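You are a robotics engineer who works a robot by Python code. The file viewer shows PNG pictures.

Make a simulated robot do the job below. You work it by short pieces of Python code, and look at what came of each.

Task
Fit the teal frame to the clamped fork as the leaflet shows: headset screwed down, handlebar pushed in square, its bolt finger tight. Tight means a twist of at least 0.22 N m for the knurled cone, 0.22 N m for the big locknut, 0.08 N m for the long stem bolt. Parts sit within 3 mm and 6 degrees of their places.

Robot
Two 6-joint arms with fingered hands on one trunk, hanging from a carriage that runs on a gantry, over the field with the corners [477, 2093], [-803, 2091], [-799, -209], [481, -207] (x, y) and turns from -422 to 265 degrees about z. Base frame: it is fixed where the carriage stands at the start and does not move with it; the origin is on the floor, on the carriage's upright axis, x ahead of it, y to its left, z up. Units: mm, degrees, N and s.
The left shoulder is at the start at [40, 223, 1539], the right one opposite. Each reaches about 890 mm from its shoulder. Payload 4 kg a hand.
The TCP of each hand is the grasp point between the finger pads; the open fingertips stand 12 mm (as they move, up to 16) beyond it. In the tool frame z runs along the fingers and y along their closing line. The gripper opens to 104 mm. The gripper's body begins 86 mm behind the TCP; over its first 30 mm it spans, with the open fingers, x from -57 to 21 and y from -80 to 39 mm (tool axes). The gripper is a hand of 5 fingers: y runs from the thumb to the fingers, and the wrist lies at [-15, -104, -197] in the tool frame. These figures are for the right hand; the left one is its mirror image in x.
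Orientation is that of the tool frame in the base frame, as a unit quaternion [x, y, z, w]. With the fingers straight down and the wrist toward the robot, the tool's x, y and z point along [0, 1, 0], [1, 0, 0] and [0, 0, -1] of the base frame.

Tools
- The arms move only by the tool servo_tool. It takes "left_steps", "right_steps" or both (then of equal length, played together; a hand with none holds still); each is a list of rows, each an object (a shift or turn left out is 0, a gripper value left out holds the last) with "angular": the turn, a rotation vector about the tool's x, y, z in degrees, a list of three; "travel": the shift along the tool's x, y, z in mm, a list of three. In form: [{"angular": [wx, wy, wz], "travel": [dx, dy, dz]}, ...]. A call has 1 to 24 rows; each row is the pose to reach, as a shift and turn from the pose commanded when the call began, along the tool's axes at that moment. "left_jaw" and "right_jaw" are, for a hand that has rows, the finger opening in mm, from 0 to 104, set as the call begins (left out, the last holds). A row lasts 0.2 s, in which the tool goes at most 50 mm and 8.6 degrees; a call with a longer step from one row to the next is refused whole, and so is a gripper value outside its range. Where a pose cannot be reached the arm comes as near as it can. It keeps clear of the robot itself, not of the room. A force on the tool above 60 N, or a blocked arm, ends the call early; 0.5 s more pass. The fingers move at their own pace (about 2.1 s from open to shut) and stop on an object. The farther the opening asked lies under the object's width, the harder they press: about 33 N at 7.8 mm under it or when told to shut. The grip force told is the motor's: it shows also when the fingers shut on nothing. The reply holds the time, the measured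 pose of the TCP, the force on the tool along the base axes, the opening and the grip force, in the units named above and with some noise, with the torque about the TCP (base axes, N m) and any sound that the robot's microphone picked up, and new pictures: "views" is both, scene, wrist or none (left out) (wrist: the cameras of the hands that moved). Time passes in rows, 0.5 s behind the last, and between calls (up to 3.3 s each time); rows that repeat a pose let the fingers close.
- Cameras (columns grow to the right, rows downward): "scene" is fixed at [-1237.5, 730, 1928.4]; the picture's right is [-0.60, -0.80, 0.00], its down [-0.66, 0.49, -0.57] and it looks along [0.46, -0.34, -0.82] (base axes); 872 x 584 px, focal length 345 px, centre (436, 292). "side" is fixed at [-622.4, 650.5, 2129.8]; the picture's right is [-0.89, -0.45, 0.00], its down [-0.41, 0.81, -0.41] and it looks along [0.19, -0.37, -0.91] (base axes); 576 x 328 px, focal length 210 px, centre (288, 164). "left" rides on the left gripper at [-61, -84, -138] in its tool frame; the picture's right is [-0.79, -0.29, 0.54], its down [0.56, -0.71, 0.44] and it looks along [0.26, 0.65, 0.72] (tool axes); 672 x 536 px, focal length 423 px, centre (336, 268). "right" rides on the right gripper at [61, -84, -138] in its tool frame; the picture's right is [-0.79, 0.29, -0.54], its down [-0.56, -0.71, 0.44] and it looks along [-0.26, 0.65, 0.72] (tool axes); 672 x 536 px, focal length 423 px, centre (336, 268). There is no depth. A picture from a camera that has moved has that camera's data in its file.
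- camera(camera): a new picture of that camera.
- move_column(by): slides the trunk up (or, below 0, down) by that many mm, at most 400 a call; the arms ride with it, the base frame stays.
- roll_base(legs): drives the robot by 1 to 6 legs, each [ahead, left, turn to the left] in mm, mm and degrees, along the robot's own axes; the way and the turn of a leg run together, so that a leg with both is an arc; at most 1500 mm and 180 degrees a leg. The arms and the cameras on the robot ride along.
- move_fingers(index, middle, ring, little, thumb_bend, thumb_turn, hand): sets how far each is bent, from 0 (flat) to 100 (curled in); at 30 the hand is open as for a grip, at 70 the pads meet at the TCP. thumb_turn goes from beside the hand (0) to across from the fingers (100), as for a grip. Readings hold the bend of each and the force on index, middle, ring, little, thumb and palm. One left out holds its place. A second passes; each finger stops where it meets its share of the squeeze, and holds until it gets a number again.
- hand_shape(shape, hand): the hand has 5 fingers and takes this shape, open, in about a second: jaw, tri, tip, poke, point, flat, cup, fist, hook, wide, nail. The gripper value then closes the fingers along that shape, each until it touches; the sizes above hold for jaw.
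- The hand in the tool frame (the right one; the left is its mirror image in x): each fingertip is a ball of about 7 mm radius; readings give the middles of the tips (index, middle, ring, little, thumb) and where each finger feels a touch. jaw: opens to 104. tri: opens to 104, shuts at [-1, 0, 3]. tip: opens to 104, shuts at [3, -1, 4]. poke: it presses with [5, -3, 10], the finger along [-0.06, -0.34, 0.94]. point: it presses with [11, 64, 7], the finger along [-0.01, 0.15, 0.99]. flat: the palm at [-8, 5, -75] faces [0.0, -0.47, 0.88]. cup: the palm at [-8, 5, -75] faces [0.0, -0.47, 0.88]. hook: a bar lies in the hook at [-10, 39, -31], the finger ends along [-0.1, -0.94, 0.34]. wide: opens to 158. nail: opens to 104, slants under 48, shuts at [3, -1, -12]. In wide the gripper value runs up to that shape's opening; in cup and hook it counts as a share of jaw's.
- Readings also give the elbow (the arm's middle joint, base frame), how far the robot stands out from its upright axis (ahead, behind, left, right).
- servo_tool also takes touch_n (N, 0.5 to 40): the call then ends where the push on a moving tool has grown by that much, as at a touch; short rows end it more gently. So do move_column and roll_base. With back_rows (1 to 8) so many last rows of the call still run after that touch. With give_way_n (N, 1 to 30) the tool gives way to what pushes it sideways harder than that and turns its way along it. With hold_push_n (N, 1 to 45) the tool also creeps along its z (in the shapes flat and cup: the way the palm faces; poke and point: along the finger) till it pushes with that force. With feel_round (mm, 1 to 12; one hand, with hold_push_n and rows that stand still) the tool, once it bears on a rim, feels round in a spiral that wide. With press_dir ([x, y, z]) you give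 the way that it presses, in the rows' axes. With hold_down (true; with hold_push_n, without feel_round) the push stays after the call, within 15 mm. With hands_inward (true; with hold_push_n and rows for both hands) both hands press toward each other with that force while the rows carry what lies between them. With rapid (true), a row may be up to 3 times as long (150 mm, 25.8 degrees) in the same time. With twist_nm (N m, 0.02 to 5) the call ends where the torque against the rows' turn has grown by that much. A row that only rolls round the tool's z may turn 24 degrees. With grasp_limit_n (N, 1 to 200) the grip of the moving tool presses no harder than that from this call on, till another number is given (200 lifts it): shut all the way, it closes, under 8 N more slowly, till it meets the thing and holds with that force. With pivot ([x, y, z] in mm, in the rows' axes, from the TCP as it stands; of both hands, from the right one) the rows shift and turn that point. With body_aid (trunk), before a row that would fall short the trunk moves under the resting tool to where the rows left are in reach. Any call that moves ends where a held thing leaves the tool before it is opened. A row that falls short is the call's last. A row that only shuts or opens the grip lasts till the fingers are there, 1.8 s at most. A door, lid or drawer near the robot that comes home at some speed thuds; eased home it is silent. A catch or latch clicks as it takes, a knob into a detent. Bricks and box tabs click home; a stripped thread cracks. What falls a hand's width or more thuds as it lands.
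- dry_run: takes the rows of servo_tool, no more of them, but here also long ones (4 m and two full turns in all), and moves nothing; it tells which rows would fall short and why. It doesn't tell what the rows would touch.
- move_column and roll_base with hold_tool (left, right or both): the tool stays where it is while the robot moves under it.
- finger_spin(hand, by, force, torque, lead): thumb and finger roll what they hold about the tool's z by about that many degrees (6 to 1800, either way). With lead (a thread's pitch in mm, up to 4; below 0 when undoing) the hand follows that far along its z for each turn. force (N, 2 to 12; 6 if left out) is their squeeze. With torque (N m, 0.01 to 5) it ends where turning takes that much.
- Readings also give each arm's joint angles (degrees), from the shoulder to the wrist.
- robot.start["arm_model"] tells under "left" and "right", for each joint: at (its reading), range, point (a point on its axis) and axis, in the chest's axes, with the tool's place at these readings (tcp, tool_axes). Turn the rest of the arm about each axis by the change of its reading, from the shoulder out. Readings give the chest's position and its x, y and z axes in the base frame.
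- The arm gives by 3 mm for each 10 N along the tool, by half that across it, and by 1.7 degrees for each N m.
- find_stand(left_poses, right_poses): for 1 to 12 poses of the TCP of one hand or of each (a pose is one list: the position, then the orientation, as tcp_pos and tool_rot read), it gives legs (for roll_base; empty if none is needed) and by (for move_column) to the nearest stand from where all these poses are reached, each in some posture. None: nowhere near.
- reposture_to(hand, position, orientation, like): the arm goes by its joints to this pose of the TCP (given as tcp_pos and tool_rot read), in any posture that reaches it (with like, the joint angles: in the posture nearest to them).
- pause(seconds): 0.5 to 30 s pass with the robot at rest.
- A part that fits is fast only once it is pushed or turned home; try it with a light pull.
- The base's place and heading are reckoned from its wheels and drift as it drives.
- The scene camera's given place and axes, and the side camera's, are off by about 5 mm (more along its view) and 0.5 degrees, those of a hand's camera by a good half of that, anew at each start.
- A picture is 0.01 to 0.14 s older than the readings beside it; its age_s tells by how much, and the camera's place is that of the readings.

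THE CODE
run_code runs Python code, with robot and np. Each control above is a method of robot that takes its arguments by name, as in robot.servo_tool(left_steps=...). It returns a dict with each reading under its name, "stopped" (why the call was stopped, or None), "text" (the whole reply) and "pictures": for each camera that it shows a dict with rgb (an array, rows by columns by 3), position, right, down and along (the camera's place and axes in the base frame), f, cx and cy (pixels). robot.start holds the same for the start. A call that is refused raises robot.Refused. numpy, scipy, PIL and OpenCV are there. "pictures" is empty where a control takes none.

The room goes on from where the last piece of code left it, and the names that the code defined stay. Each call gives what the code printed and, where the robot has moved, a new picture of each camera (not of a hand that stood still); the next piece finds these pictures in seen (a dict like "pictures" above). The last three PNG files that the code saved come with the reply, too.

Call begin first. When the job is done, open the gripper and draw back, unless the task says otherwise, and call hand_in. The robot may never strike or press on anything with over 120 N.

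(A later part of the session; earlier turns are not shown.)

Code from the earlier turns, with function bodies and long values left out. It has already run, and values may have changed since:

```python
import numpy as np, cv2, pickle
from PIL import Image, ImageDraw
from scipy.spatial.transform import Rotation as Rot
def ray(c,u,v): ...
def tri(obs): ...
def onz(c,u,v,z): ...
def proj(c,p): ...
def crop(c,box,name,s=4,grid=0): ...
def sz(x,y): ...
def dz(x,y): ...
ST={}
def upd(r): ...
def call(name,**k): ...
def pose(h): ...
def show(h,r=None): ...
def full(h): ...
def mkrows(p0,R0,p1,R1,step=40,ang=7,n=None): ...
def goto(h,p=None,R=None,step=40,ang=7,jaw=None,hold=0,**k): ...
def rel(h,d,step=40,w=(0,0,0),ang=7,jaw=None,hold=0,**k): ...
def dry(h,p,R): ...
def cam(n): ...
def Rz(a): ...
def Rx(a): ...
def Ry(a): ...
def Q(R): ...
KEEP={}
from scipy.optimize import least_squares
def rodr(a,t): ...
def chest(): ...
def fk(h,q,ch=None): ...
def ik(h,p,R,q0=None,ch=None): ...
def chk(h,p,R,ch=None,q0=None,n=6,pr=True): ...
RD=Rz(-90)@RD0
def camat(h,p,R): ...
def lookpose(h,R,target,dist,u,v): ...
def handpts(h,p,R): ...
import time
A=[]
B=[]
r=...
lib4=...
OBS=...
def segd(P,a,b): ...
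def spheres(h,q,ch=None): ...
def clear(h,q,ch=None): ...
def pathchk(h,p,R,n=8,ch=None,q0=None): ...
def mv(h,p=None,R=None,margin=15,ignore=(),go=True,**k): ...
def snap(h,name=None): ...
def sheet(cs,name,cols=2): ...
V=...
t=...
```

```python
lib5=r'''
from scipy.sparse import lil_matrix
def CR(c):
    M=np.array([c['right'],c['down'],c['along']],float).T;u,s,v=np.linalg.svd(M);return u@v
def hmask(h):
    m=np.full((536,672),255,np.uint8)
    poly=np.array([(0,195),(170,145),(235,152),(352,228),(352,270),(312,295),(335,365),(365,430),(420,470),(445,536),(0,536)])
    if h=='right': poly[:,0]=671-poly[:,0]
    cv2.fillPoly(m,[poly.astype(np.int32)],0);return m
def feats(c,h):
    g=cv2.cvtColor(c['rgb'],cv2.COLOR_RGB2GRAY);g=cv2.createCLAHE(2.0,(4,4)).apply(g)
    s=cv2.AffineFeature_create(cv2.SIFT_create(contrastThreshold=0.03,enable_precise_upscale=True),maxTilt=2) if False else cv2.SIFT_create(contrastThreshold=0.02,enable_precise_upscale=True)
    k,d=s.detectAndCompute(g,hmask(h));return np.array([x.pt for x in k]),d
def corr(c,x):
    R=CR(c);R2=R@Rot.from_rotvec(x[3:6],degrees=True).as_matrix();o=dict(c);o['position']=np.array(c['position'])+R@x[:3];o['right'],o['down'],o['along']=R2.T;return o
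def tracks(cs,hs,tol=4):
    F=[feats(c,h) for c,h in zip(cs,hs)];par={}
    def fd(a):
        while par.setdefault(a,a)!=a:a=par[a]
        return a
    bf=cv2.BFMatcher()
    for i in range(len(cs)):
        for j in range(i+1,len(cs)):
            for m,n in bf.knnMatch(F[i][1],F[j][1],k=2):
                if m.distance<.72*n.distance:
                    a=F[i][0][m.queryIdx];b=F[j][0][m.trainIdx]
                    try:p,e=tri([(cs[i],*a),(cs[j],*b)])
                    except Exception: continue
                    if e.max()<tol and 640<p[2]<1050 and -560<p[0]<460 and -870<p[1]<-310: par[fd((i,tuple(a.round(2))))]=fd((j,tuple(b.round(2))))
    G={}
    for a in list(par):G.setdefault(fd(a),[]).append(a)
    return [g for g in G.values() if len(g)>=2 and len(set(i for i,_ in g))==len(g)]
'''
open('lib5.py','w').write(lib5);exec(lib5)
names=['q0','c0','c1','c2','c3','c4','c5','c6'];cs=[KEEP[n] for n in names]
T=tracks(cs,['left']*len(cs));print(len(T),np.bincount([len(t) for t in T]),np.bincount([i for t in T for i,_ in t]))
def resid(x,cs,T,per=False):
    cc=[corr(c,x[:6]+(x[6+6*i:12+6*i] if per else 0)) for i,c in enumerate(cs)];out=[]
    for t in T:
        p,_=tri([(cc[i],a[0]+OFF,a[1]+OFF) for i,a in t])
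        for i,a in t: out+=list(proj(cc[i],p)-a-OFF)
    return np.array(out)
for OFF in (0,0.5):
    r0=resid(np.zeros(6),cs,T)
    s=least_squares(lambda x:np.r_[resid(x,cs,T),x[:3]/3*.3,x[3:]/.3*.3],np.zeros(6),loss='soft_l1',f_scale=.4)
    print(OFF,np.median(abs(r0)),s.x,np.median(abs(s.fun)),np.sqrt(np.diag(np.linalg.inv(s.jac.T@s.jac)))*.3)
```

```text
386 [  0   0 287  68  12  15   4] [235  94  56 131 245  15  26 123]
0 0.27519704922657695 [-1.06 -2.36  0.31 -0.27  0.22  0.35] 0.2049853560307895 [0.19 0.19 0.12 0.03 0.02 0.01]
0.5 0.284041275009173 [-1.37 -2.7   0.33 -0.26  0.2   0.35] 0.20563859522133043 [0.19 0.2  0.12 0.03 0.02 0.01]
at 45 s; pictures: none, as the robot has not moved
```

```python
lib6=r'''
def ba(cs,T,grp,sp=.7,sr=.1,spx=.2,OFF=0.,x0=None):
    ng=max(grp)+1;n=len(cs)
    I=np.array([i for t in T for i,_ in t]);K=np.array([k for k,t in enumerate(T) for _ in t]);UV=np.array([a for t in T for _,a in t])+OFF
    P0=np.array([tri([(cs[i],a[0]+OFF,a[1]+OFF) for i,a in t])[0] for t in T])
    Rs=np.array([CR(c) for c in cs]);Ps=np.array([c['position'] for c in cs]);f=cs[0]['f'];grp=np.array(grp)
    m=6*ng+6*n
    def fun(x):
        g=x[:6*ng].reshape(-1,6);d=x[6*ng:m].reshape(-1,6);P=P0+x[m:].reshape(-1,3);e=g[grp]+d
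        R=Rs@Rot.from_rotvec(e[:,3:],degrees=True).as_matrix();O=Ps+np.einsum('nij,nj->ni',Rs,e[:,:3])
        q=np.einsum('nji,nj->ni',R[I],P[K]-O[I]);r=(np.array([336,268])+f*q[:,:2]/q[:,2:]-UV)/spx
        r=np.sign(r)*np.sqrt(4*np.log1p(r*r/4))
        return np.r_[r.ravel(),(g/np.array([3,3,3,.3,.3,.3])).ravel(),(d/np.array([sp]*3+[sr]*3)).ravel()]
    s=least_squares(fun,np.zeros(m+3*len(T)),method='lm',x_scale='jac',max_nfev=40*(m+3*len(T)))
    C=np.linalg.inv(s.jac.T@s.jac)
    return s.x[:6*ng].reshape(-1,6),np.sqrt(np.diag(C))[:6*ng].reshape(-1,6),s.x[6*ng:m].reshape(-1,6),np.median(abs(s.fun[:2*len(I)]))*spx,s.cost
'''
open('lib6.py','w').write(lib6);exec(lib6)
T2=[t for t in T if len(t)>2]+[t for t in T if len(t)==2 and set(i for i,_ in t)!={0,4}][:120]
for sp,sr in[(.01,.001),(.7,.1)]:
    t=time.time();g,sg,d,med,cost=ba(cs,T2,[0]*8,sp,sr);print(g,sg,med,cost,time.time()-t);print(d)
```

```text
[[-0.79 -0.18  0.49  0.1   0.29  0.35]] [[0.12 0.08 0.08 0.02 0.01 0.01]] 0.10110241047949042 1160.8127079177357 51.97885847091675
[[-0.01 -0.03 -0.01  0.   -0.   -0.  ]
 [ 0.    0.01 -0.   -0.    0.    0.  ]
 [-0.01  0.01 -0.   -0.   -0.    0.  ]
 [ 0.02 -0.01 -0.    0.    0.    0.  ]
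 [-0.    0.02  0.01 -0.   -0.    0.  ]
 [-0.    0.    0.   -0.   -0.    0.  ]
 [-0.   -0.   -0.    0.   -0.   -0.  ]
 [ 0.01  0.   -0.    0.    0.   -0.  ]]
[[0.78 0.62 1.05 0.02 0.15 0.29]] [[1.06 0.84 1.11 0.09 0.1  0.09]] 0.07183917783042182 897.4580483133772 49.83841276168823
[[ 0.31 -0.8   0.52  0.03 -0.03 -0.01]
 [ 0.02  0.31  0.3  -0.02 -0.01  0.02]
 [-0.11 -0.18  0.08 -0.1   0.01 -0.03]
 [ 0.08  0.36 -0.92  0.06 -0.03  0.13]
 [-0.24  0.1   0.44  0.01 -0.04 -0.09]
 [ 0.24  0.62  0.23 -0.11  0.08  0.09]
 [-0.33  0.04 -0.32  0.06 -0.04 -0.04]
 [ 0.06 -0.42 -0.27  0.08  0.08 -0.04]]
at 45 s; pictures: none, as the robot has not moved
```

```python
lib7=r'''
from scipy.ndimage import map_coordinates, gaussian_filter
HE={'left':np.array([.4,.3,.8,.03,.18,.3]),'right':np.zeros(6)}
def cc(n,h=None):
    c=KEEP[n] if isinstance(n,str) else n
    return corr(c,HE[h or c.get('hand','left')])
def circ(p,r,n=(0,0,1),N=72,a0=0,a1=360):
    n=np.array(n,float);n/=np.linalg.norm(n);u=np.array([1.,0,0]) if abs(n[0])<.9 else np.array([0,1.,0]);u=u-n*(u@n);u/=np.linalg.norm(u);v=np.cross(n,u)
    t=np.radians(np.linspace(a0,a1,N,endpoint=(a1-a0<360)));return np.array(p,float)+r*(np.outer(np.cos(t),u)+np.outer(np.sin(t),v))
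def tile(c,center,half,curves=(),size=420,grid=0,pts=()):
    uv=proj(c,center);dep=(np.array(center)-c['position'])@c['along'];hw=int(half*c['f']/dep*np.sqrt(1+((uv[0]-336)**2+(uv[1]-268)**2)/c['f']**2))
    box=(int(uv[0])-hw,int(uv[1])-hw,int(uv[0])+hw,int(uv[1])+hw);s=size/(2*hw)
    im=crop(c,box,None,s+1e-9,grid);d=ImageDraw.Draw(im);cols=[(255,0,0),(0,90,255),(0,200,0),(255,0,255),(0,220,220),(255,140,0)]
    for k,P in enumerate(curves):
        for x,y in (proj(c,P)+.5-box[:2])*s: d.ellipse([x-1,y-1,x+1,y+1],fill=cols[k%6])
    return im
def mosaic(ims,name,cols=3):
    W=max(i.width for i in ims);H=max(i.height for i in ims);im=Image.new('RGB',(W*min(cols,len(ims)),H*((len(ims)+cols-1)//cols)))
    for i,x in enumerate(ims): im.paste(x,((i%cols)*W,(i//cols)*H))
    im.save(name)
def edges(c,P,w,closed=True):
    uv=proj(c,P);t=(np.roll(uv,-1,0)-np.roll(uv,1,0)) if closed else np.gradient(uv,axis=0);t/=np.linalg.norm(t,axis=1)[:,None]+1e-9;n=np.c_[t[:,1],-t[:,0]]
    s=np.arange(-w-1,w+1.01,.25);S=uv[:,None,:]+s[None,:,None]*n[:,None,:]
    if '_g' not in c: c['_g']=gaussian_filter(c['rgb'].astype(float),(.6,.6,0))
    V=np.stack([map_coordinates(c['_g'][...,k],[S[...,1],S[...,0]],order=1,mode='nearest') for k in range(3)],-1)
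    G=np.linalg.norm(V[:,6:]-V[:,:-6],axis=-1);sc=s[3:-3];G2=G*np.exp(-(sc/w)**2*.5);j=G2.argmax(1);g=G[np.arange(len(j)),j]
    ok=(g>10)&(uv[:,0]>2)&(uv[:,0]<669)&(uv[:,1]>2)&(uv[:,1]<533)&(j>0)&(j<len(sc)-1)
    return uv+sc[j][:,None]*n,n,ok
def fitm(cs,model,x0,sig,ws=(3,2,1.5),pr=True):
    x=np.array(x0,float);x0=x.copy();sig=np.array(sig,float)
    for w in ws:
        E=[[edges(c,P,w,np.linalg.norm(P[0]-P[-1])<2.5*np.linalg.norm(P[0]-P[1])) for P in model(x,c)] for c in cs]
        def fun(x):
            o=[(x-x0)/sig*1.]
            for c,e in zip(cs,E):
                for P,(q,n,ok) in zip(model(x,c),e): o.append((((proj(c,P)-q)*n).sum(1))[ok])
            return np.concatenate(o)
        s=least_squares(fun,x,loss='cauchy',f_scale=.6);x=s.x
    if pr: print('fit',x,'res',round(np.median(abs(s.fun[len(x):])),2),len(s.fun))
    return x
def ringm(x,c): return [circ(x[:3],x[3]),circ(x[:3],x[4])]
'''
open('lib7.py','w').write(lib7);exec(lib7)
C={n:cc(n) for n in names}
def sh(u,v,k): return (C['c%d'%k],u-672*((k-1)%2),v-536*((k-1)//2))
G={}
G['brg']=tri([sh(1047,783,4),sh(363,1395,5),(C['q0'],286,499)])
G['nut']=tri([sh(1086,792,4),sh(428,1384,5)])
G['race']=tri([sh(1144,811,4),sh(509,1377,5)])
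G['wash']=tri([sh(1220,837,4),sh(602,1364,5),sh(1076,1497,6),(C['q0'],452,508)])
G['cone']=tri([sh(1112,1435,6),(C['q0'],525,512),sh(1323,857,4)])
G['bolt']=tri([sh(1235,1158,6),(KEEP['l0'],574,461)])
G['brg2']=tri([sh(607,461,1),sh(1195,326,2),sh(1039,1191,6),(C['c0'],594,487)])
G['top']=tri([sh(501,210,1),(C['c0'],437,120),(KEEP['f1'],83.5,18)])
for k,v in G.items():print(k,v)
```

```text
brg (array([ 426.16, -364.11,  683.94]), array([2.29, 2.27, 2.86]))
nut (array([ 373.  , -367.14,  683.97]), array([0.84, 0.84]))
race (array([ 314.72, -366.18,  679.45]), array([1.8, 1.8]))
wash (array([ 256.97, -366.06,  676.15]), array([0.81, 0.64, 0.81, 1.03]))
cone (array([ 198.76, -366.72,  687.5 ]), array([0.78, 1.47, 0.72]))
bolt (array([  21.17, -367.45,  788.28]), array([0.13, 0.13]))
brg2 (array([  24.52, -592.  ,  662.9 ]), array([1.37, 0.17, 1.5 , 0.26]))
top (array([ -38.42, -630.69,  998.91]), array([0.82, 1.32, 0.78]))
at 45 s; pictures: none, as the robot has not moved
```

```python
M={}
ims=[]
def fitring(n,views,x0,ws=(4,2.5,1.5)):
    cs=[C[v] for v in views];x=fitm(cs,ringm,x0,[5,5,5,3,3],ws);M[n]=x
    return [tile(c,x[:3],32,ringm(x,c),330) for c in cs]
ims+=fitring('race',['c4','c5'],[315,-366,678,21,13.3])
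ims+=fitring('brg',['c4','c5'],[430,-366,678,21,14])
ims+=fitring('wash',['c4','c5','c6','q0'],[257,-366,676,17,13])
ims+=fitring('cone',['c4','c6','q0'],[199,-366.5,687,23,13])
mosaic(ims,'a.png',4)
```

```text
fit [ 315.58 -366.27  675.83   21.39   12.5 ] res 0.49 242
fit [ 430.05 -366.29  680.62   20.61   12.63] res 0.31 272
fit [ 257.5  -366.56  676.79   18.34   13.1 ] res 0.39 557
fit [ 198.76 -366.05  689.61   20.88   12.63] res 0.27 362
at 45 s; pictures: a.png
```

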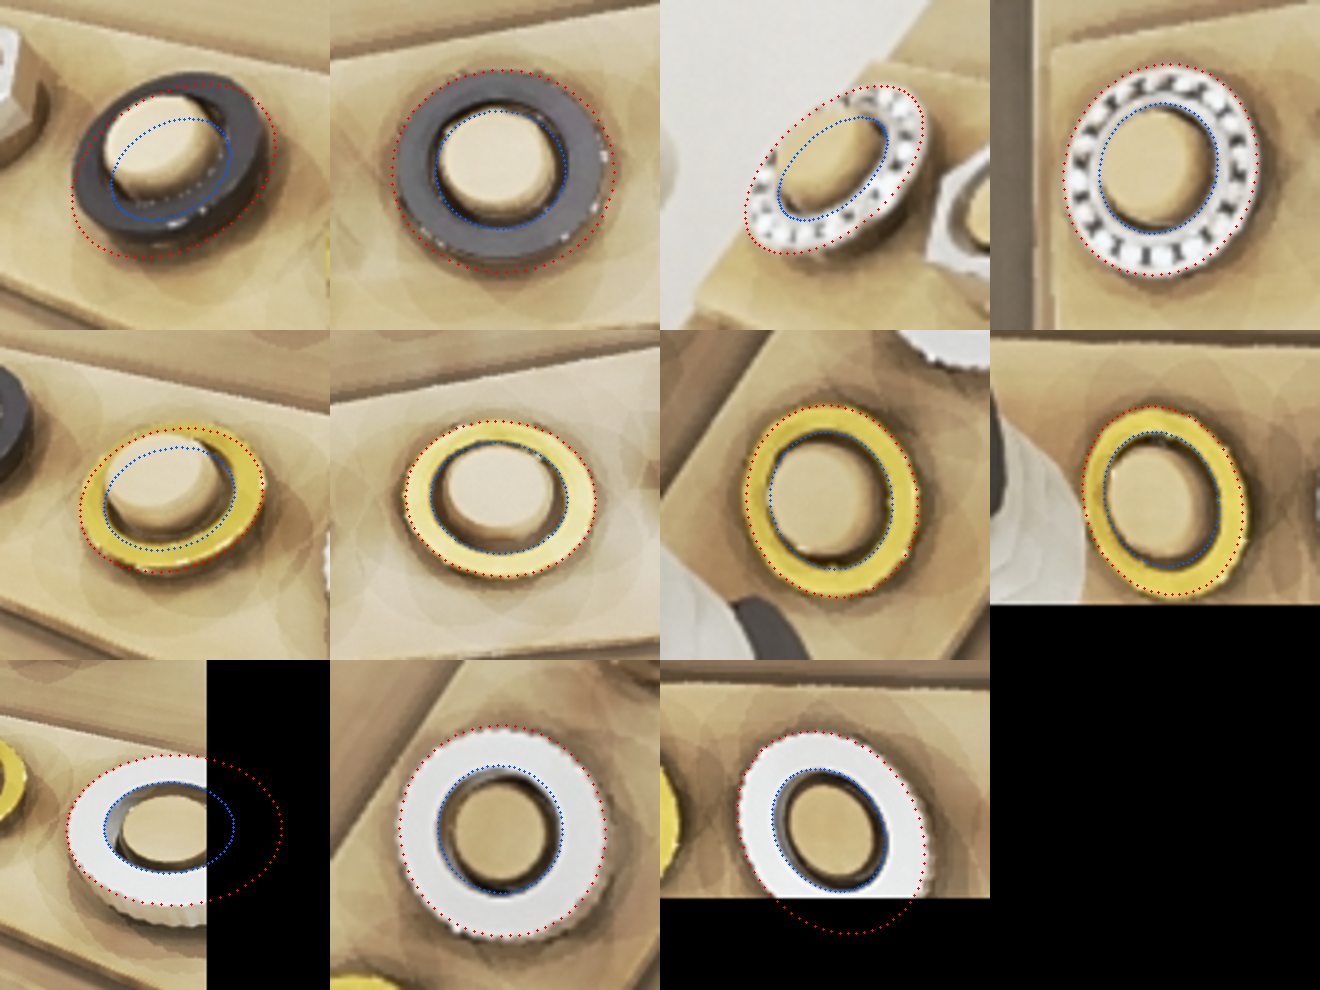

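```python
OBS['fork']=([-38,-631,860],[-38,-631,998],14);OBS['legA']=([-38,-582,680],[-38,-582,830],14);OBS['legB']=([-38,-680,680],[-38,-680,830],14)
mv('left',[200,-480,930],Rz(20)@RD)
def jaw(h,g,n=1,**k):
    k[h+'_steps']=[{'travel':[0,0,0]}]*n;k[h+'_jaw']=g
    return call('servo_tool',**k)
ims=[]
for s in ['tri','tip','nail']:
    r=call('hand_shape',shape=s,hand='left');print(s,r['left_finger_gap'],r['left_fingertips'])
    for g in [60,48,41,30,14]:
        r=jaw('left',g,2);print(' ',g,r['left_finger_gap'],r['left_fingertips'],r['left_bend'])
        if g==41: ims.append(snap('left'))
sheet(ims,'a.png')
```

```text
mv left [ 200. -480.  930.] q [-39.  72.   0.  91. -84.  10. 171.] ikerr 57.1 {} left hand would fall short: row 3, 4, 5, 6, 7 (row 3: joint 6 at its end (1 is at the shoulder); short by 21.0 mm and 7.0 degrees; another posture of the arm reaches the last pose; with body_aid the robot looks for a place from which the rows are in reach)
Traceback (most recent call last):
  File "code26", line 3, in <module>
    mv('left',[200,-480,930],Rz(20)@RD)
    ~~^^^^^^^^^^^^^^^^^^^^^^^^^^^^^^^^^
RuntimeError: move not made
at 45 s; pictures: scene, side
```

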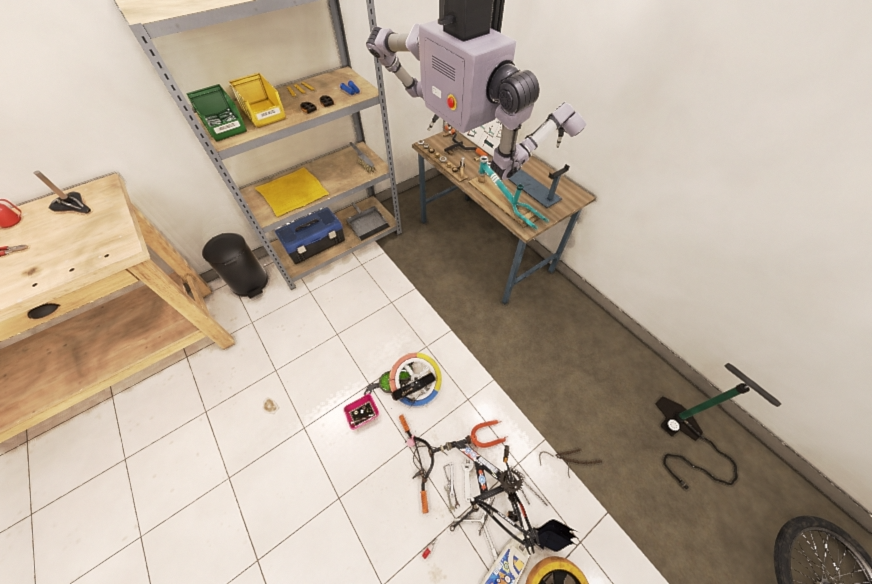

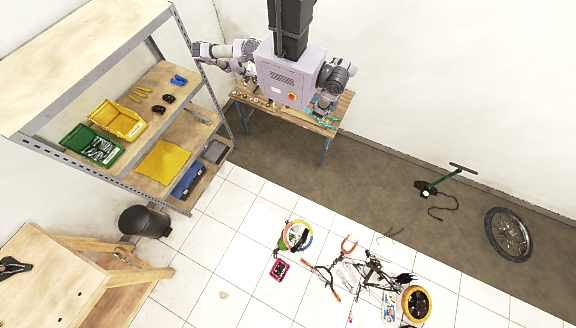

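```python
c0,C0=chest()
qs=[-10,30,0,90,10,-50,10]
for z in (1390,1300,1220):
    ch=(np.array([c0[0],c0[1],z]),C0);print('trunk',z)
    for n,p,R in [('race',[315,-366,680],Rz(20)@RD),('race tilt',[315,-366,680],Rz(20)@RD@Ry(30)),('brg',[430,-366,680],Rz(40)@RD),('brg tilt',[430,-366,680],Rz(40)@RD@Ry(30)),('brg2',[24,-592,662],Rz(-20)@RD),('refl',[80,-366,685],Rz(0)@RD),('top',[-38,-631,1010],Rz(0)@RD),('top tilt',[-38,-631,1010],Rz(0)@RD@Ry(30)),('low tilt',[-38,-631,880],Rz(0)@RD@Ry(30)),('bolt top',[-38,-631,1220],RD)]:
        q,e=ik('left',np.array(p,float),R,qs,ch);m=clear('left',q,ch);print('  ',n,q.round(0),round(e),R[:,2],{k:(round(v[0]),v[1]) for k,v in m.items() if v[0]<45})
```

```text
trunk 1390
   race [-16.  31.   0.  59.  42. -12.  -2.] 0 [ 0.  0. -1.] {'table': (9, 1)}
   race tilt [-13.  23.   0.  47. -62. -21.  77.] 0 [ 0.47  0.17 -0.87] {'table': (5, 0)}
   brg [  9.  37.   0.  21.  83. -12. -37.] 4 [ 0.  0. -1.] {'table': (13, 0)}
   brg tilt [ 13.  31.   0.   3. -90. -13. 116.] 4 [ 0.38  0.32 -0.87] {'table': (9, 0)}
   brg2 [ 18.   6.   0.  41.  39. -28. -50.] 0 [ 0.  0. -1.] {'legA': (17, 5), 'legB': (29, 10), 'head': (32, 8), 'tube': (43, 7), 'bar': (9, 5), 'table': (-8, 1), 'leaf': (-6, 3)}
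   refl [-26.  10.   0.  84.  12. -21.  -3.] 0 [ 0.  0. -1.] {'bolt': (20, 5), 'table': (14, 1)}
   top [ 14. -10.   0. 108.  -9. -85.  -3.] 0 [ 0.  0. -1.] {'fork': (37, 0)}
   top tilt [ 14. -22.   0.  97. -44. -72. -14.] 13 [ 0.5   0.   -0.87] {'fork': (34, 4)}
   low tilt [  8. -18.   0.  78. -52. -52.   6.] 0 [ 0.5   0.   -0.87] {'fork': (-22, 5), 'legA': (28, 4), 'legB': (21, 0)}
   bolt top [  38.  -14.    0.  117.  -18. -114.   -8.] 13 [ 0.  0. -1.] {}
trunk 1300
   race [-32.  41.   0.  82.  17. -17.  37.] 0 [ 0.  0. -1.] {'table': (9, 1)}
   race tilt [-26.  28.   0.  79. -31. -37.  50.] 0 [ 0.47  0.17 -0.87] {'table': (5, 0)}
   brg [-21.  44.   0.  63.  23. -18.  44.] 0 [ 0.  0. -1.] {'table': (11, 0)}
   brg tilt [-12.  34.   0.  59. -20. -40.  55.] 0 [ 0.38  0.32 -0.87] {'table': (6, 0)}
   brg2 [  6.   7.   0.  73.  25. -46. -30.] 0 [ 0.  0. -1.] {'legA': (17, 5), 'legB': (29, 10), 'bolt': (45, 15), 'head': (32, 8), 'tube': (43, 7), 'bar': (9, 5), 'table': (-8, 1), 'leaf': (-6, 3)}
   refl [-35.  14.   0. 106.   8. -34.   7.] 0 [ 0.  0. -1.] {'bolt': (20, 5), 'table': (14, 1)}
   top [  23.  -11.    0.  115.  -11. -101.   -5.] 0 [ 0.  0. -1.] {'fork': (37, 0)}
   top tilt [ 24. -22.   0. 105. -40. -88. -22.] 25 [ 0.5   0.   -0.87] {'fork': (34, 4)}
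   low tilt [ 11. -22.   0.  92. -47. -64.  -8.] 5 [ 0.5   0.   -0.87] {'fork': (-27, 5), 'legA': (27, 4), 'legB': (19, 0)}
   bolt top [  48.  -21.    0.  115.  -32. -114.  -15.] 40 [ 0.  0. -1.] {}
trunk 1220
   race [-49.  58.   0.  93.  -6. -16.  80.] 0 [ 0.  0. -1.] {'table': (9, 1)}
   race tilt [-35.  38.   0.  98. -20. -49.  49.] 0 [ 0.47  0.17 -0.87] {'table': (5, 0)}
   brg [-40.  59.   0.  80.  12. -19.  77.] 0 [ 0.  0. -1.] {'table': (11, 0)}
   brg tilt [-24.  45.   0.  82.  -7. -54.  55.] 0 [ 0.38  0.32 -0.87] {'table': (6, 0)}
   brg2 [  3.   8.   0.  91.  22. -60. -23.] 0 [ 0.  0. -1.] {'legA': (17, 5), 'legB': (29, 10), 'bolt': (18, 15), 'head': (32, 8), 'tube': (43, 7), 'bar': (9, 5), 'table': (-8, 1), 'leaf': (-6, 3)}
   refl [-40.  20.   0. 122.   6. -44.  16.] 0 [ 0.  0. -1.] {'bolt': (20, 5), 'table': (14, 1)}
   top [  34.  -12.    0.  117.  -13. -113.   -6.] 0 [ 0.  0. -1.] {'fork': (37, 0)}
   top tilt [  34.  -22.    0.  107.  -41. -100.  -27.] 27 [ 0.5   0.   -0.87] {'fork': (35, 4)}
   low tilt [ 18. -22.   0. 101. -41. -79. -18.] 20 [ 0.5   0.   -0.87] {'fork': (-44, 5), 'legA': (28, 4), 'legB': (18, 0)}
   bolt top [  51.   21.    0.  126.   46. -114.   30.] 84 [ 0.  0. -1.] {}
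at 45 s; pictures: none, as the robot has not moved
```

```python
lib8=r'''
def jaw(h,g,n=1,**k):
    k[h+'_steps']=[{'travel':[0,0,0]}]*n;k[h+'_jaw']=g
    return call('servo_tool',**k)
SEED={'left':[-10,30,0,90,10,-50,10],'right':[-10,30,0,90,10,-50,10]}
def torows(p0,R0,poses):
    return [{'travel':(R0.T@(p-p0)).tolist(),'angular':Rot.from_matrix(R0.T@R).as_rotvec(degrees=True).tolist()} for p,R in poses]
def jmv(h,p,R,margin=15,ignore=(),go=True,step=40,ang=7,seed=None,**k):
    p=np.array(p,float);q0=np.array(ST[h+'_joint angles'],float);q1,e=ik(h,p,R,seed or SEED[h])
    if e>1: raise RuntimeError('no ik %s %s'%(q1,e))
    p0,R0=pose(h);a,A,_=fk(h,q0);dp=p0-a;dw=Rot.from_matrix(R0@A.T).as_rotvec()
    def at(t):
        a,A,_=fk(h,q0+(q1-q0)*t);return a+dp*(1-t),Rot.from_rotvec(dw*(1-t)).as_matrix()@A
    ts=np.linspace(0,1,41);PP=[at(t) for t in ts]
    ds=[max(np.linalg.norm(PP[i+1][0]-PP[i][0])/step,np.degrees(Rot.from_matrix(PP[i+1][1]@PP[i][1].T).magnitude())/ang,abs(q1-q0).max()/40/12) for i in range(40)]
    cs=np.r_[0,np.cumsum(ds)];n=max(1,int(np.ceil(cs[-1])));tt=np.interp(np.linspace(0,cs[-1],n+1)[1:],cs,ts);poses=[at(t) for t in tt]
    m={}
    for t in ts[2::2]:
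        for kk,v in clear(h,q0+(q1-q0)*t).items():
            if kk not in m or v[0]<m[kk][0]: m[kk]=v
    near={kk:(round(v[0]),v[1]) for kk,v in m.items() if v[0]<45}
    sub=poses if n<=24 else [poses[i] for i in np.linspace(0,n-1,24).astype(int)]
    t=robot.dry_run(**{h+'_steps':torows(p0,R0,sub)})['text'].split('\n')[0]
    bad=('fall short' in t) or any(v[0]<margin for kk,v in m.items() if kk not in ignore)
    if bad or not go or near: print('jmv',h,p.round(0),'q',q1.round(0),near,t if 'short' in t else '','zmin',round(min(x[0][2] for x in PP)))
    if bad and go: raise RuntimeError('move not made')
    if not go: return
    while poses:
        kk=dict(k);kk[h+'_steps']=torows(p0,R0,poses[:24]);r=call('servo_tool',**kk)
        if r['stopped']: print('STOP',r['stopped']);return r
        p0,R0=poses[:24][-1];poses=poses[24:]
    return r
'''
open('lib8.py','w').write(lib8);exec(lib8)
jmv('left',[200,-520,930],Rz(10)@RD)
mv('right',[-480,-600,1060])
r=call('move_column',by=-70,hold_tool='both');print(r['stopped'],r['chest position']);full('left');full('right')
ims=[]
for s in ['tri','tip','nail']:
    r=call('hand_shape',shape=s,hand='left');print(s,r['left_finger_gap'],r['left_fingertips'])
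    for g in [60,48,41,30,14]:
        r=jaw('left',g,2);print(' ',g,r['left_finger_gap'],r['left_fingertips'],r['left_bend'])
        if g==41: ims.append(snap('left'))
sheet(ims,'a.png')
```

```text
None [-260.2, -98.6, 1321.6]
left p [ 199.6 -517.7  931.3] F [-0.2 -0.1  0.2] T [-0.02  0.01 -0.01] gap 103.9 grip 0.1 ff [0.0, 0.1, 0.1, 0.1, 0.1, 0.1] stop None
  axes x [0.98 0.18 0.  ] y [ 0.18 -0.98  0.  ] z [ 0. -0. -1.] q [-23.2, 59.9, 0.0, 120.6, 27.2, -55.6, 45.6] elbow [262.2, -101.7, 1150.6]
  tips [[-11.5, 57.7, 3.6], [10.0, 59.2, 4.9], [31.6, 58.7, -0.3], [54.7, 55.0, -17.7], [0.2, -59.1, 1.8]] bend [30.0, 30.0, 30.0, 30.0, 30.0, 98.0]
right p [-481.1 -600.  1058.2] F [-0.9 -0.1 -1.3] T [-0.02 -0.01  0.01] gap 103.5 grip 0.0 ff [0.0, 0.0, 0.0, 0.1, 0.0, 0.0] stop None
  axes x [0.74 0.67 0.03] y [ 0.61 -0.69  0.38] z [ 0.27 -0.27 -0.92] q [9.5, 26.5, 0.0, 129.0, 55.1, -76.1, -13.4] elbow [-636.5, -218.7, 1023.3]
  tips [[11.0, 57.7, 3.5], [-9.1, 58.5, 4.0], [-31.1, 58.8, -0.5], [-54.7, 54.2, -18.2], [0.2, -58.5, 2.4]] bend [30.0, 30.0, 30.0, 30.0, 30.0, 98.0]
tri 104.0 [[-11.5, 57.7, 3.6], [10.0, 59.2, 4.9], [27.1, -6.3, -52.4], [42.5, -10.7, -56.1], [0.2, -59.1, 1.8]]
  60 60.0 [[-9.1, 36.9, 3.6], [10.2, 37.4, 3.9], [26.1, -7.5, -55.2], [42.0, -10.3, -60.9], [0.0, -38.3, 3.0]] [47.0, 47.0, 95.0, 96.0, 47.0, 99.0]
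  48 47.8 [[-7.3, 31.0, 4.3], [10.2, 30.0, 3.8], [26.1, -7.5, -55.2], [41.5, -10.1, -60.8], [-0.5, -31.3, 2.9]] [52.0, 52.0, 95.0, 96.0, 52.0, 100.0]
  41 41.1 [[-8.2, 26.8, 3.8], [10.4, 27.3, 4.5], [26.4, -7.1, -55.4], [42.3, -10.0, -61.7], [-0.2, -27.8, 3.2]] [54.0, 55.0, 95.0, 96.0, 53.0, 100.0]
  30 28.8 [[-7.0, 21.2, 3.9], [9.9, 22.0, 3.3], [26.1, -7.4, -55.5], [42.3, -10.0, -61.7], [-0.2, -21.9, 3.3]] [59.0, 59.0, 95.0, 96.0, 59.0, 100.0]
  14 12.6 [[-7.1, 14.1, 3.7], [10.2, 14.8, 2.6], [26.1, -7.4, -55.5], [42.3, -10.0, -61.7], [-0.5, -15.4, 3.0]] [65.0, 65.0, 95.0, 96.0, 65.0, 100.0]
tip 97.4 [[-11.4, 57.4, 3.6], [9.3, -2.7, -45.0], [26.1, -7.4, -55.5], [42.3, -10.0, -61.7], [-0.7, -60.5, 2.5]]
  60 57.9 [[-9.8, 36.6, 3.9], [10.6, -4.1, -47.2], [26.1, -7.4, -55.5], [42.3, -10.0, -61.7], [0.1, -36.8, 2.9]] [48.0, 93.0, 95.0, 96.0, 48.0, 100.0]
  48 48.3 [[-8.4, 30.9, 4.3], [10.6, -4.1, -47.2], [26.1, -7.4, -55.5], [42.3, -10.0, -61.7], [0.7, -32.3, 3.2]] [52.0, 93.0, 95.0, 96.0, 51.0, 100.0]
  41 42.2 [[-7.7, 26.2, 3.6], [10.6, -4.1, -47.2], [25.3, -6.9, -55.1], [42.3, -10.0, -61.7], [0.3, -28.8, 2.7]] [55.0, 93.0, 95.0, 96.0, 53.0, 100.0]
  30 29.1 [[-7.4, 20.6, 4.6], [10.6, -4.1, -47.2], [25.3, -6.9, -55.1], [42.3, -10.0, -61.7], [0.5, -23.3, 2.7]] [59.0, 93.0, 95.0, 96.0, 58.0, 100.0]
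  14 15.5 [[-7.5, 12.4, 5.0], [10.0, -4.1, -48.2], [25.3, -6.9, -55.1], [42.3, -10.0, -61.7], [-0.6, -15.0, 3.2]] [66.0, 93.0, 95.0, 96.0, 64.0, 100.0]
nail 99.2 [[-11.2, 56.8, 2.5], [10.1, -4.0, -46.9], [25.3, -6.9, -55.1], [42.3, -10.0, -61.7], [0.0, -57.8, 1.7]]
  60 60.3 [[-8.9, 36.0, -3.2], [9.8, -4.0, -47.7], [25.3, -6.9, -55.1], [42.3, -10.0, -61.7], [0.6, -38.2, -5.1]] [51.0, 93.0, 95.0, 96.0, 38.0, 100.0]
  48 47.6 [[-9.1, 30.1, -11.5], [9.6, -3.2, -47.3], [25.8, -7.1, -55.3], [42.3, -10.0, -61.7], [-0.3, -31.8, -13.4]] [61.0, 93.0, 95.0, 96.0, 39.0, 100.0]
  41 40.5 [[-7.9, 26.8, -12.6], [9.6, -3.2, -47.3], [25.8, -7.1, -55.3], [42.3, -10.0, -61.7], [-0.3, -27.7, -13.4]] [65.0, 93.0, 95.0, 96.0, 43.0, 100.0]
  30 29.6 [[-7.3, 21.3, -12.1], [9.6, -3.2, -47.3], [25.8, -7.1, -55.3], [42.3, -10.0, -61.7], [-1.3, -22.9, -13.1]] [70.0, 93.0, 95.0, 96.0, 50.0, 100.0]
  14 14.3 [[-7.6, 13.3, -12.0], [9.6, -3.2, -47.3], [25.8, -7.1, -55.3], [42.3, -10.0, -61.7], [-1.2, -14.4, -12.5]] [73.0, 93.0, 95.0, 96.0, 50.0, 100.0]
at 73 s; pictures: scene, right, left, side, a.png
```

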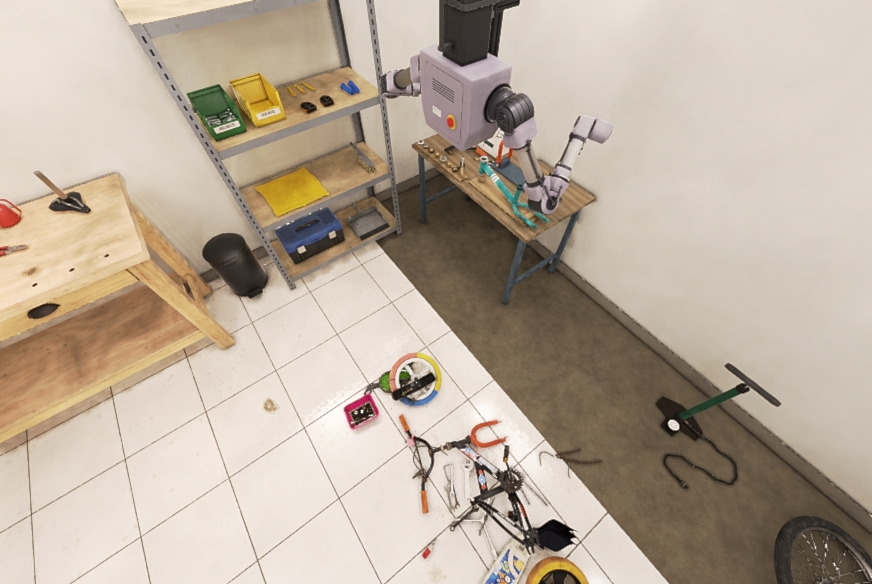

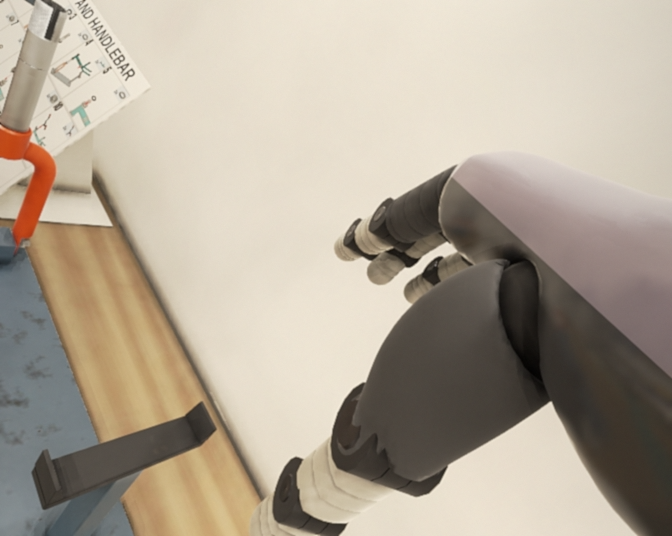

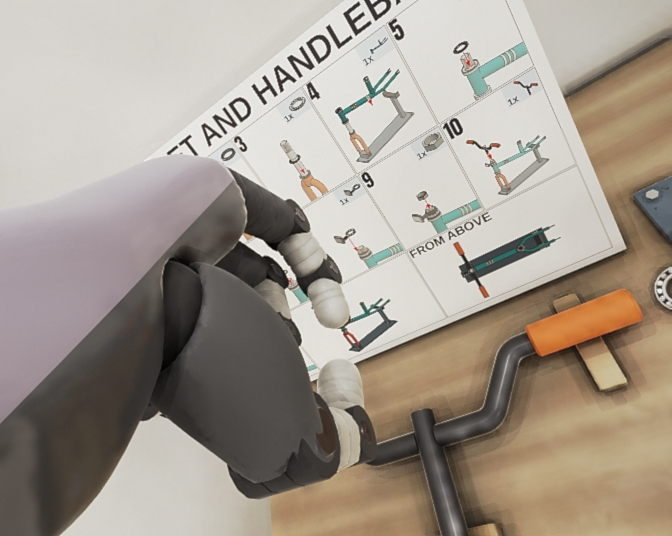

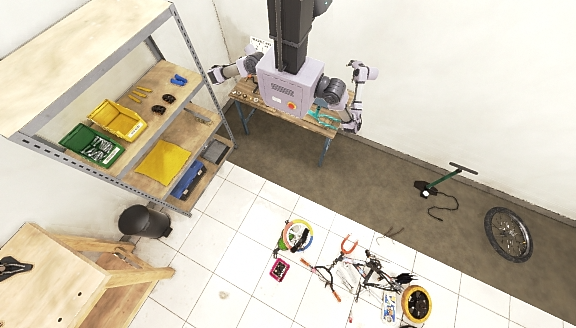

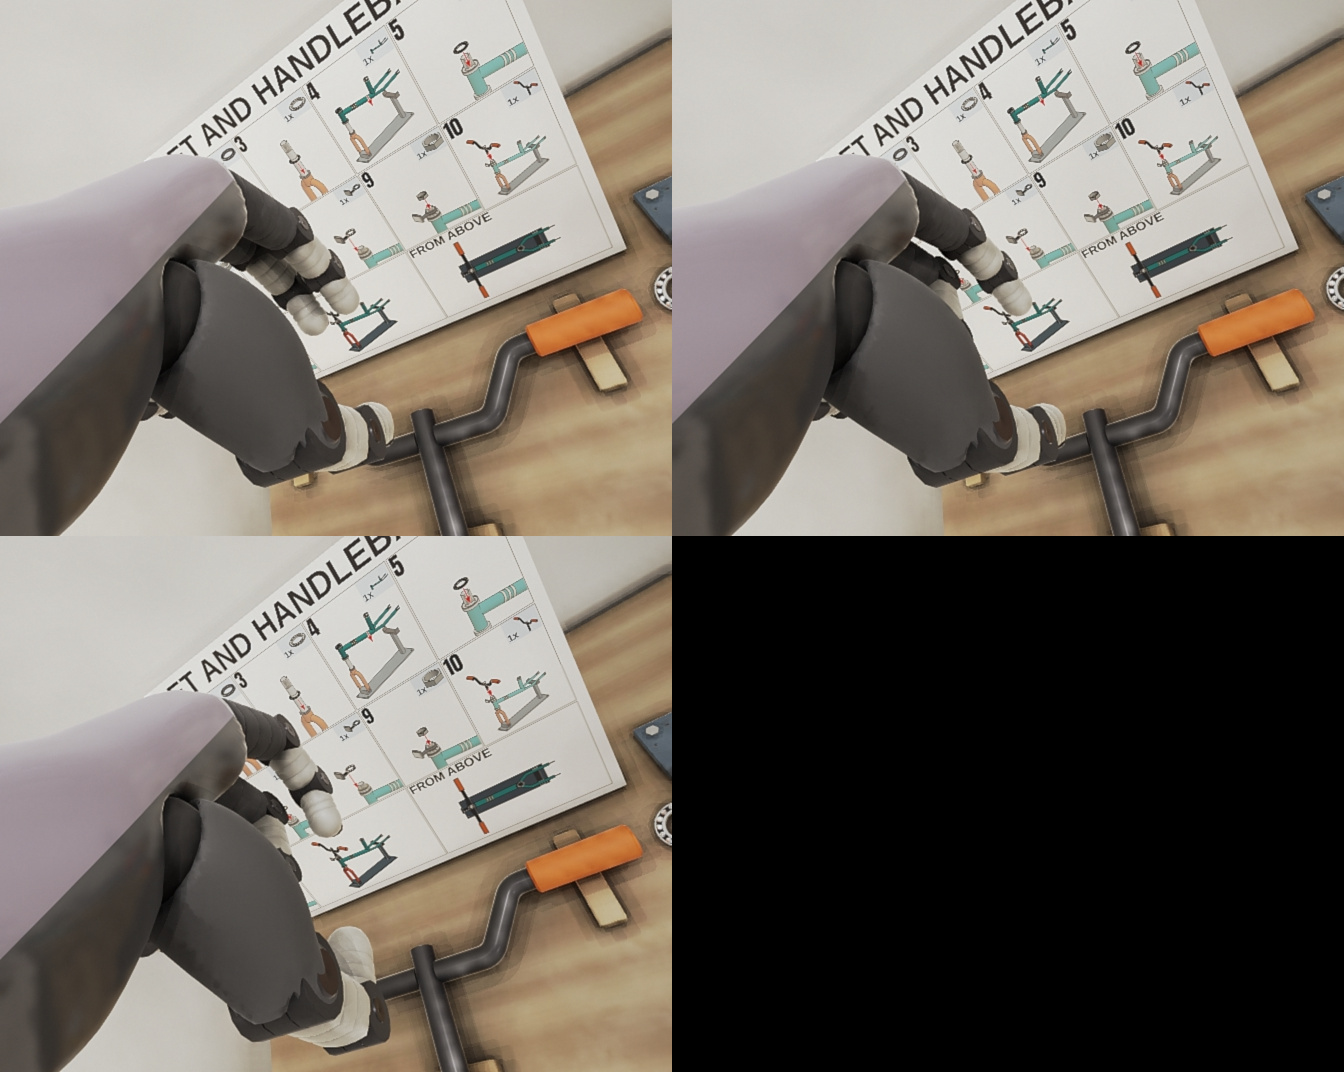

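```python
KEEP['f1']['hand']='right';KEEP['f0']['hand']='right';KEEP['f3']=dict(seen['right'],hand='right')
for n in ['f1','f0','f3']: C[n]=cc(n)
def sil(c,a,b,r,N=24):
    a=np.array(a,float);b=np.array(b,float);ax=(b-a)/np.linalg.norm(b-a);v=c['position']-a;v=v-ax*(v@ax);D=np.linalg.norm(v);v/=D;u=np.cross(ax,v);k=r/D
    return [np.linspace(a,b,N)+r*(k*v+s*np.sqrt(1-k*k)*u) for s in(1,-1)]
def arc(c,p,r,near=True,span=70,n=(0,0,1),N=30):
    n=np.array(n,float);n/=np.linalg.norm(n);v=c['position']-np.array(p);v=v-n*(v@n);v/=np.linalg.norm(v);v=v if near else -v;u=np.cross(n,v);t=np.radians(np.linspace(-span,span,N))
    return np.array(p)+r*(np.outer(np.cos(t),v)+np.outer(np.sin(t),u))
def stm(x,c):
    top=x[:3];bot=np.array([x[3],x[4],x[5]]);f=lambda z:bot+(top-bot)*(z-bot[2])/(top[2]-bot[2])
    return sil(c,f(bot[2]+10),f(top[2]-3),x[6],40)+[arc(c,top,x[6],False),arc(c,top,x[7],True),arc(c,bot,x[6],True,60)]
cs=[C[n] for n in ['c0','c1','c2','f1','f3']]
x=fitm(cs,stm,[-38.4,-630.7,999,-38.4,-630.7,870,12.7,11.3],[5,5,5,5,5,10,1,1],(5,3,2,1.5))
mosaic([tile(c,[-38,-631,935],85,stm(x,c),600) for c in cs],'a.png',3)
```

```text
fit [ -38.48 -630.73  999.88  -38.03 -630.74  865.09   12.44   10.73] res 0.32 643
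at 73 s; pictures: a.png
```

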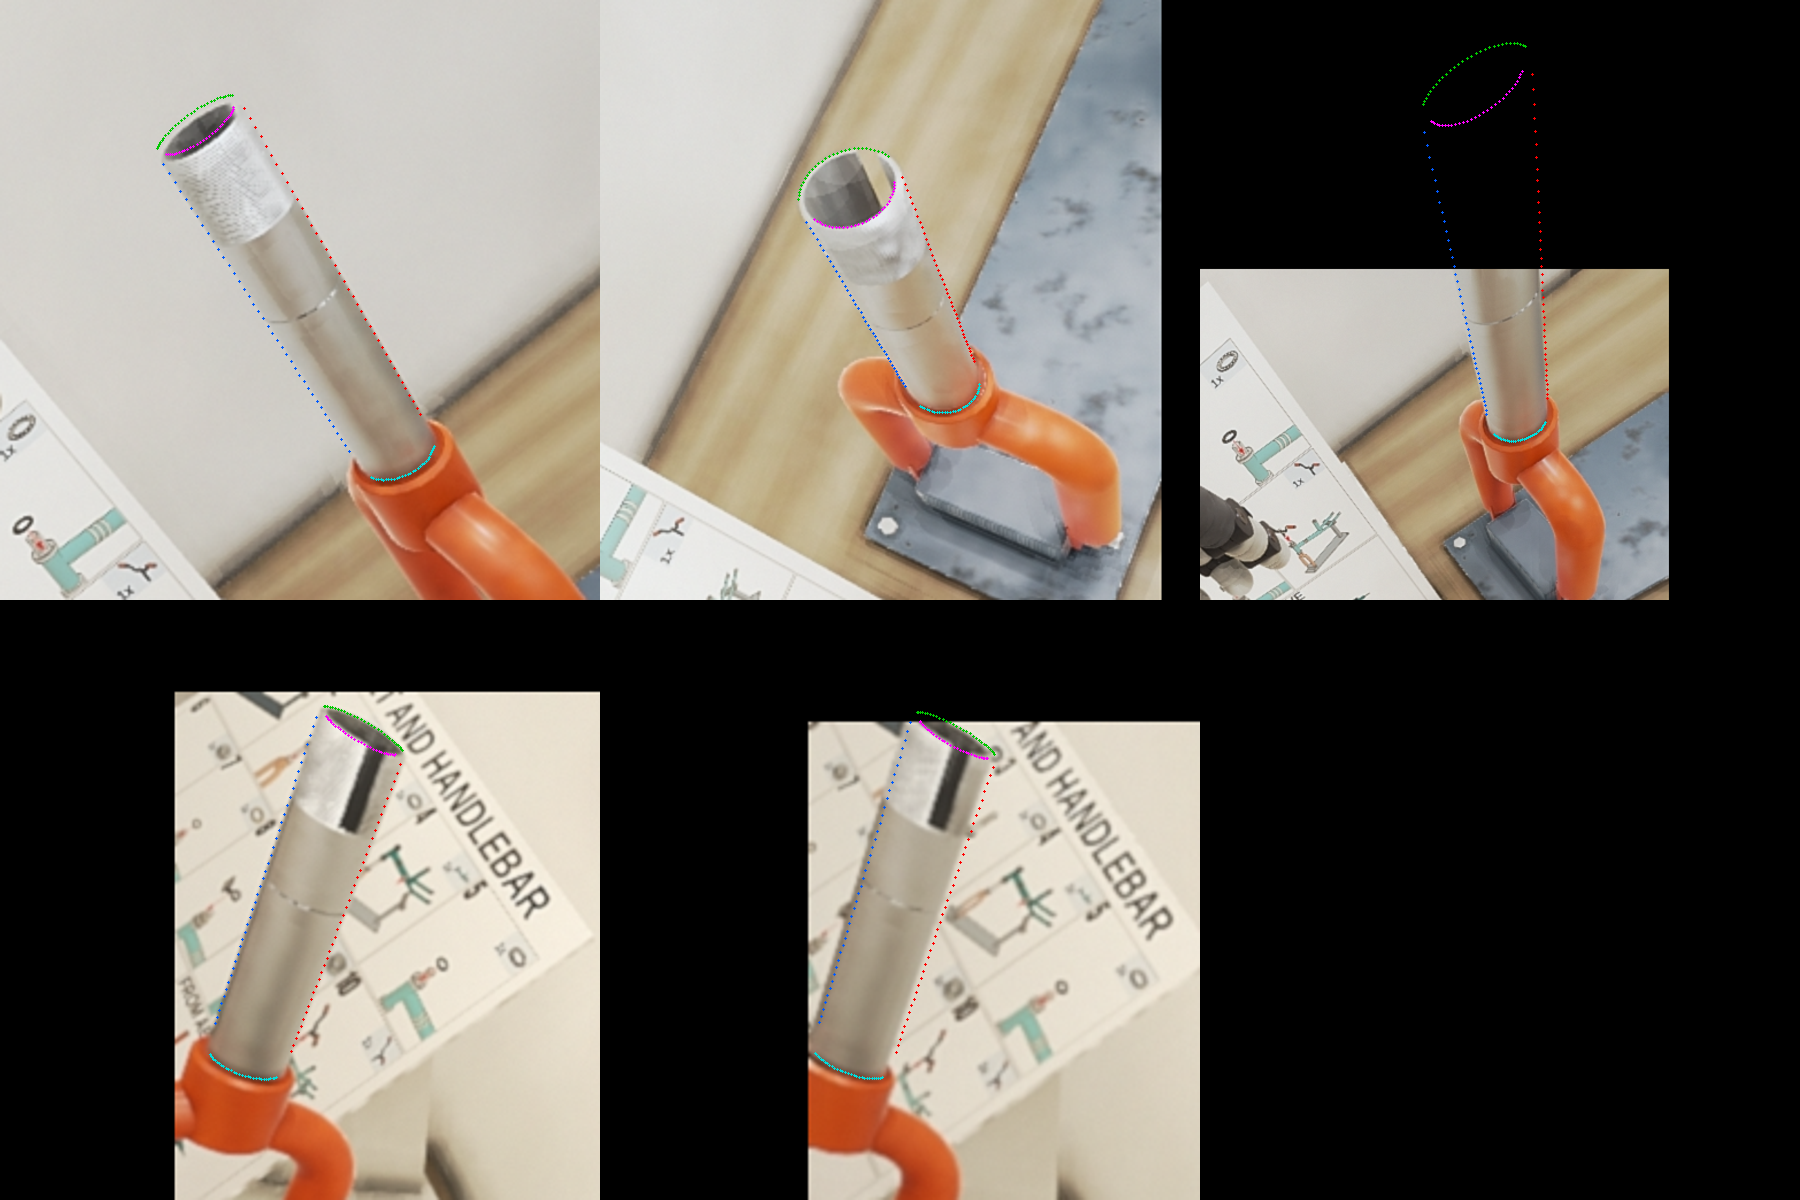

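```python
STEER=np.array([-38.4,-630.7,999.6])
r=call('hand_shape',shape='tip',hand='left');jaw('left',58,2)
for P in([315,-366,680],[430,-366,680],[257,-366,680]):
  for yaw in(-10,10,25,40,55):
    q,e=ik('left',np.array(P,float),Rz(yaw)@RD,SEED['left']);m=clear('left',q);print(P,yaw,q.round(0),round(e),{k:(round(v[0]),v[1]) for k,v in m.items() if v[0]<60})
```

```text
[315, -366, 680] -10 [-25.  48.   0.  73.  92. -25. -54.] 0 {'table': (10, 0)}
[315, -366, 680] 10 [-28.  41.   0.  78.  46. -16.   1.] 0 {'table': (10, 0)}
[315, -366, 680] 25 [-28.  36.   0.  76.  12. -17.  41.] 0 {'table': (10, 0)}
[315, -366, 680] 40 [-27.  34.   0.  76.  -6. -25.  67.] 0 {'table': (10, 0)}
[315, -366, 680] 55 [-25.  31.   0.  77. -12. -37.  81.] 0 {'table': (10, 0)}
[430, -366, 680] -10 [  9.  49.   0.  21. 108. -48. -96.] 9 {'table': (14, 0), 'shelf': (36, 9)}
[430, -366, 680] 10 [ -8.  49.   0.  45. 104. -29. -61.] 0 {'table': (10, 0), 'shelf': (31, 9)}
[430, -366, 680] 25 [-15.  46.   0.  56.  68. -17. -12.] 0 {'table': (10, 0), 'shelf': (38, 9)}
[430, -366, 680] 40 [-16.  41.   0.  57.  27. -16.  36.] 0 {'table': (10, 0), 'shelf': (57, 9)}
[430, -366, 680] 55 [-15.  39.   0.  56.   6. -23.  67.] 0 {'table': (10, 0)}
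[257, -366, 680] -10 [-30.  42.   0.  85.  68. -22. -33.] 0 {'table': (10, 0)}
[257, -366, 680] 10 [-31.  35.   0.  85.  24. -18.  17.] 0 {'table': (10, 0)}
[257, -366, 680] 25 [-30.  31.   0.  83.  -1. -22.  49.] 0 {'table': (10, 0)}
[257, -366, 680] 40 [-29.  28.   0.  83. -14. -31.  69.] 0 {'table': (10, 0)}
[257, -366, 680] 55 [-26.  25.   0.  83. -18. -42.  82.] 0 {'table': (10, 0)}
at 76 s; pictures: scene, left, side
```

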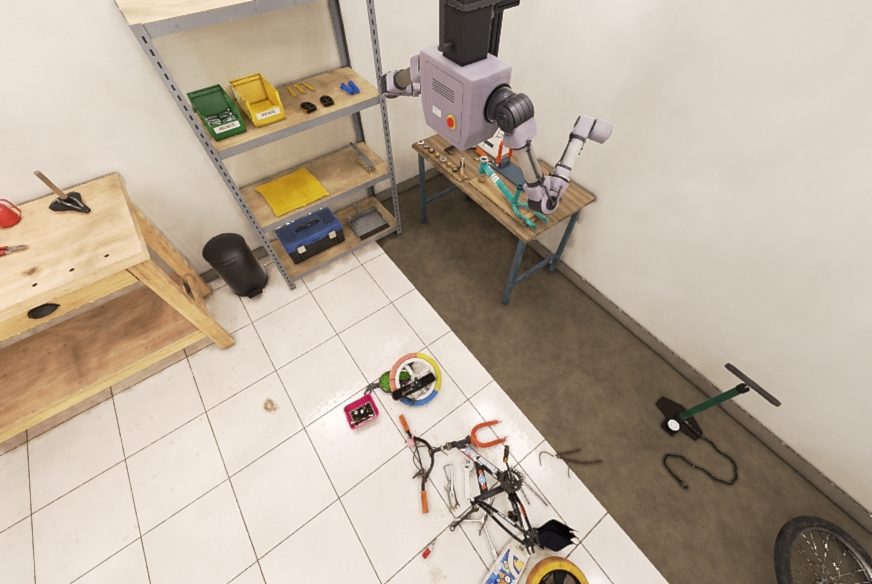

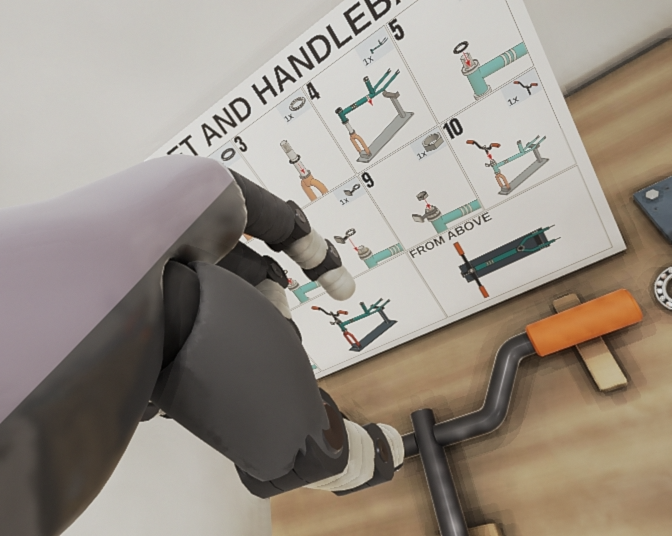

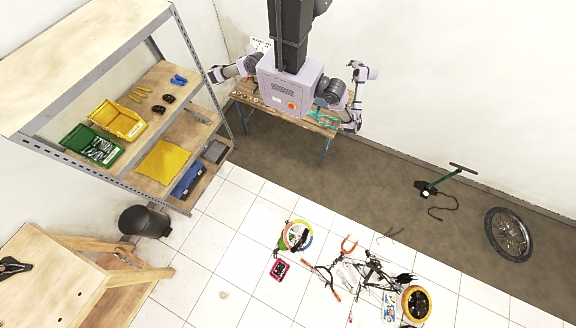

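```python
PC=np.array([-3.7,-1.3,3.1])
R=Rz(40)@RD
jmv('left',[335,-350,760],R);call('pause',seconds=.5);snap('left','r1')
mv('left',[320,-360,722],R);call('pause',seconds=.5);snap('left','r2');full('left')
for n in('r1','r2'):C[n]=cc(n)
def racem(x,c): return [arc(c,x[:3],x[3],False,100,N=50),arc(c,x[:3],x[4],True,80),arc(c,[x[0],x[1],x[5]],x[3],True,60)]
cs=[C[n] for n in('r1','r2','c4','c5')]
x=fitm(cs,racem,[315.3,-366.3,680,20.7,13.2,675],[3,3,3,1,1,3]);M['race']=x
mosaic([tile(c,x[:3],32,racem(x,c),500) for c in cs]+[tile(c,x[:3],32,[],500) for c in cs[:2]],'a.png',3)
```

```text
left p [ 321.7 -361.1  721.4] F [ 0.4 -0.8  0. ] T [ 0.02  0.   -0.01] gap 56.7 grip 0.0 ff [0.0, 0.0, 0.0, 0.1, 0.0, 0.0] stop None
  axes x [0.77 0.64 0.  ] y [ 0.64 -0.77  0.01] z [ 0.01 -0.   -1.  ] q [-34.7, 40.5, 0.0, 85.9, -5.1, -29.6, 74.1] elbow [189.0, -17.1, 1089.6]
  tips [[-8.7, 34.3, 3.7], [9.6, -3.2, -47.3], [25.8, -7.1, -55.3], [42.3, -10.0, -61.7], [0.1, -37.0, 2.7]] bend [48.0, 93.0, 95.0, 96.0, 49.0, 100.0]
fit [ 314.84 -366.62  681.42   19.46   13.43  674.16] res 0.48 432
at 80 s; pictures: scene, left, side, a.png
```

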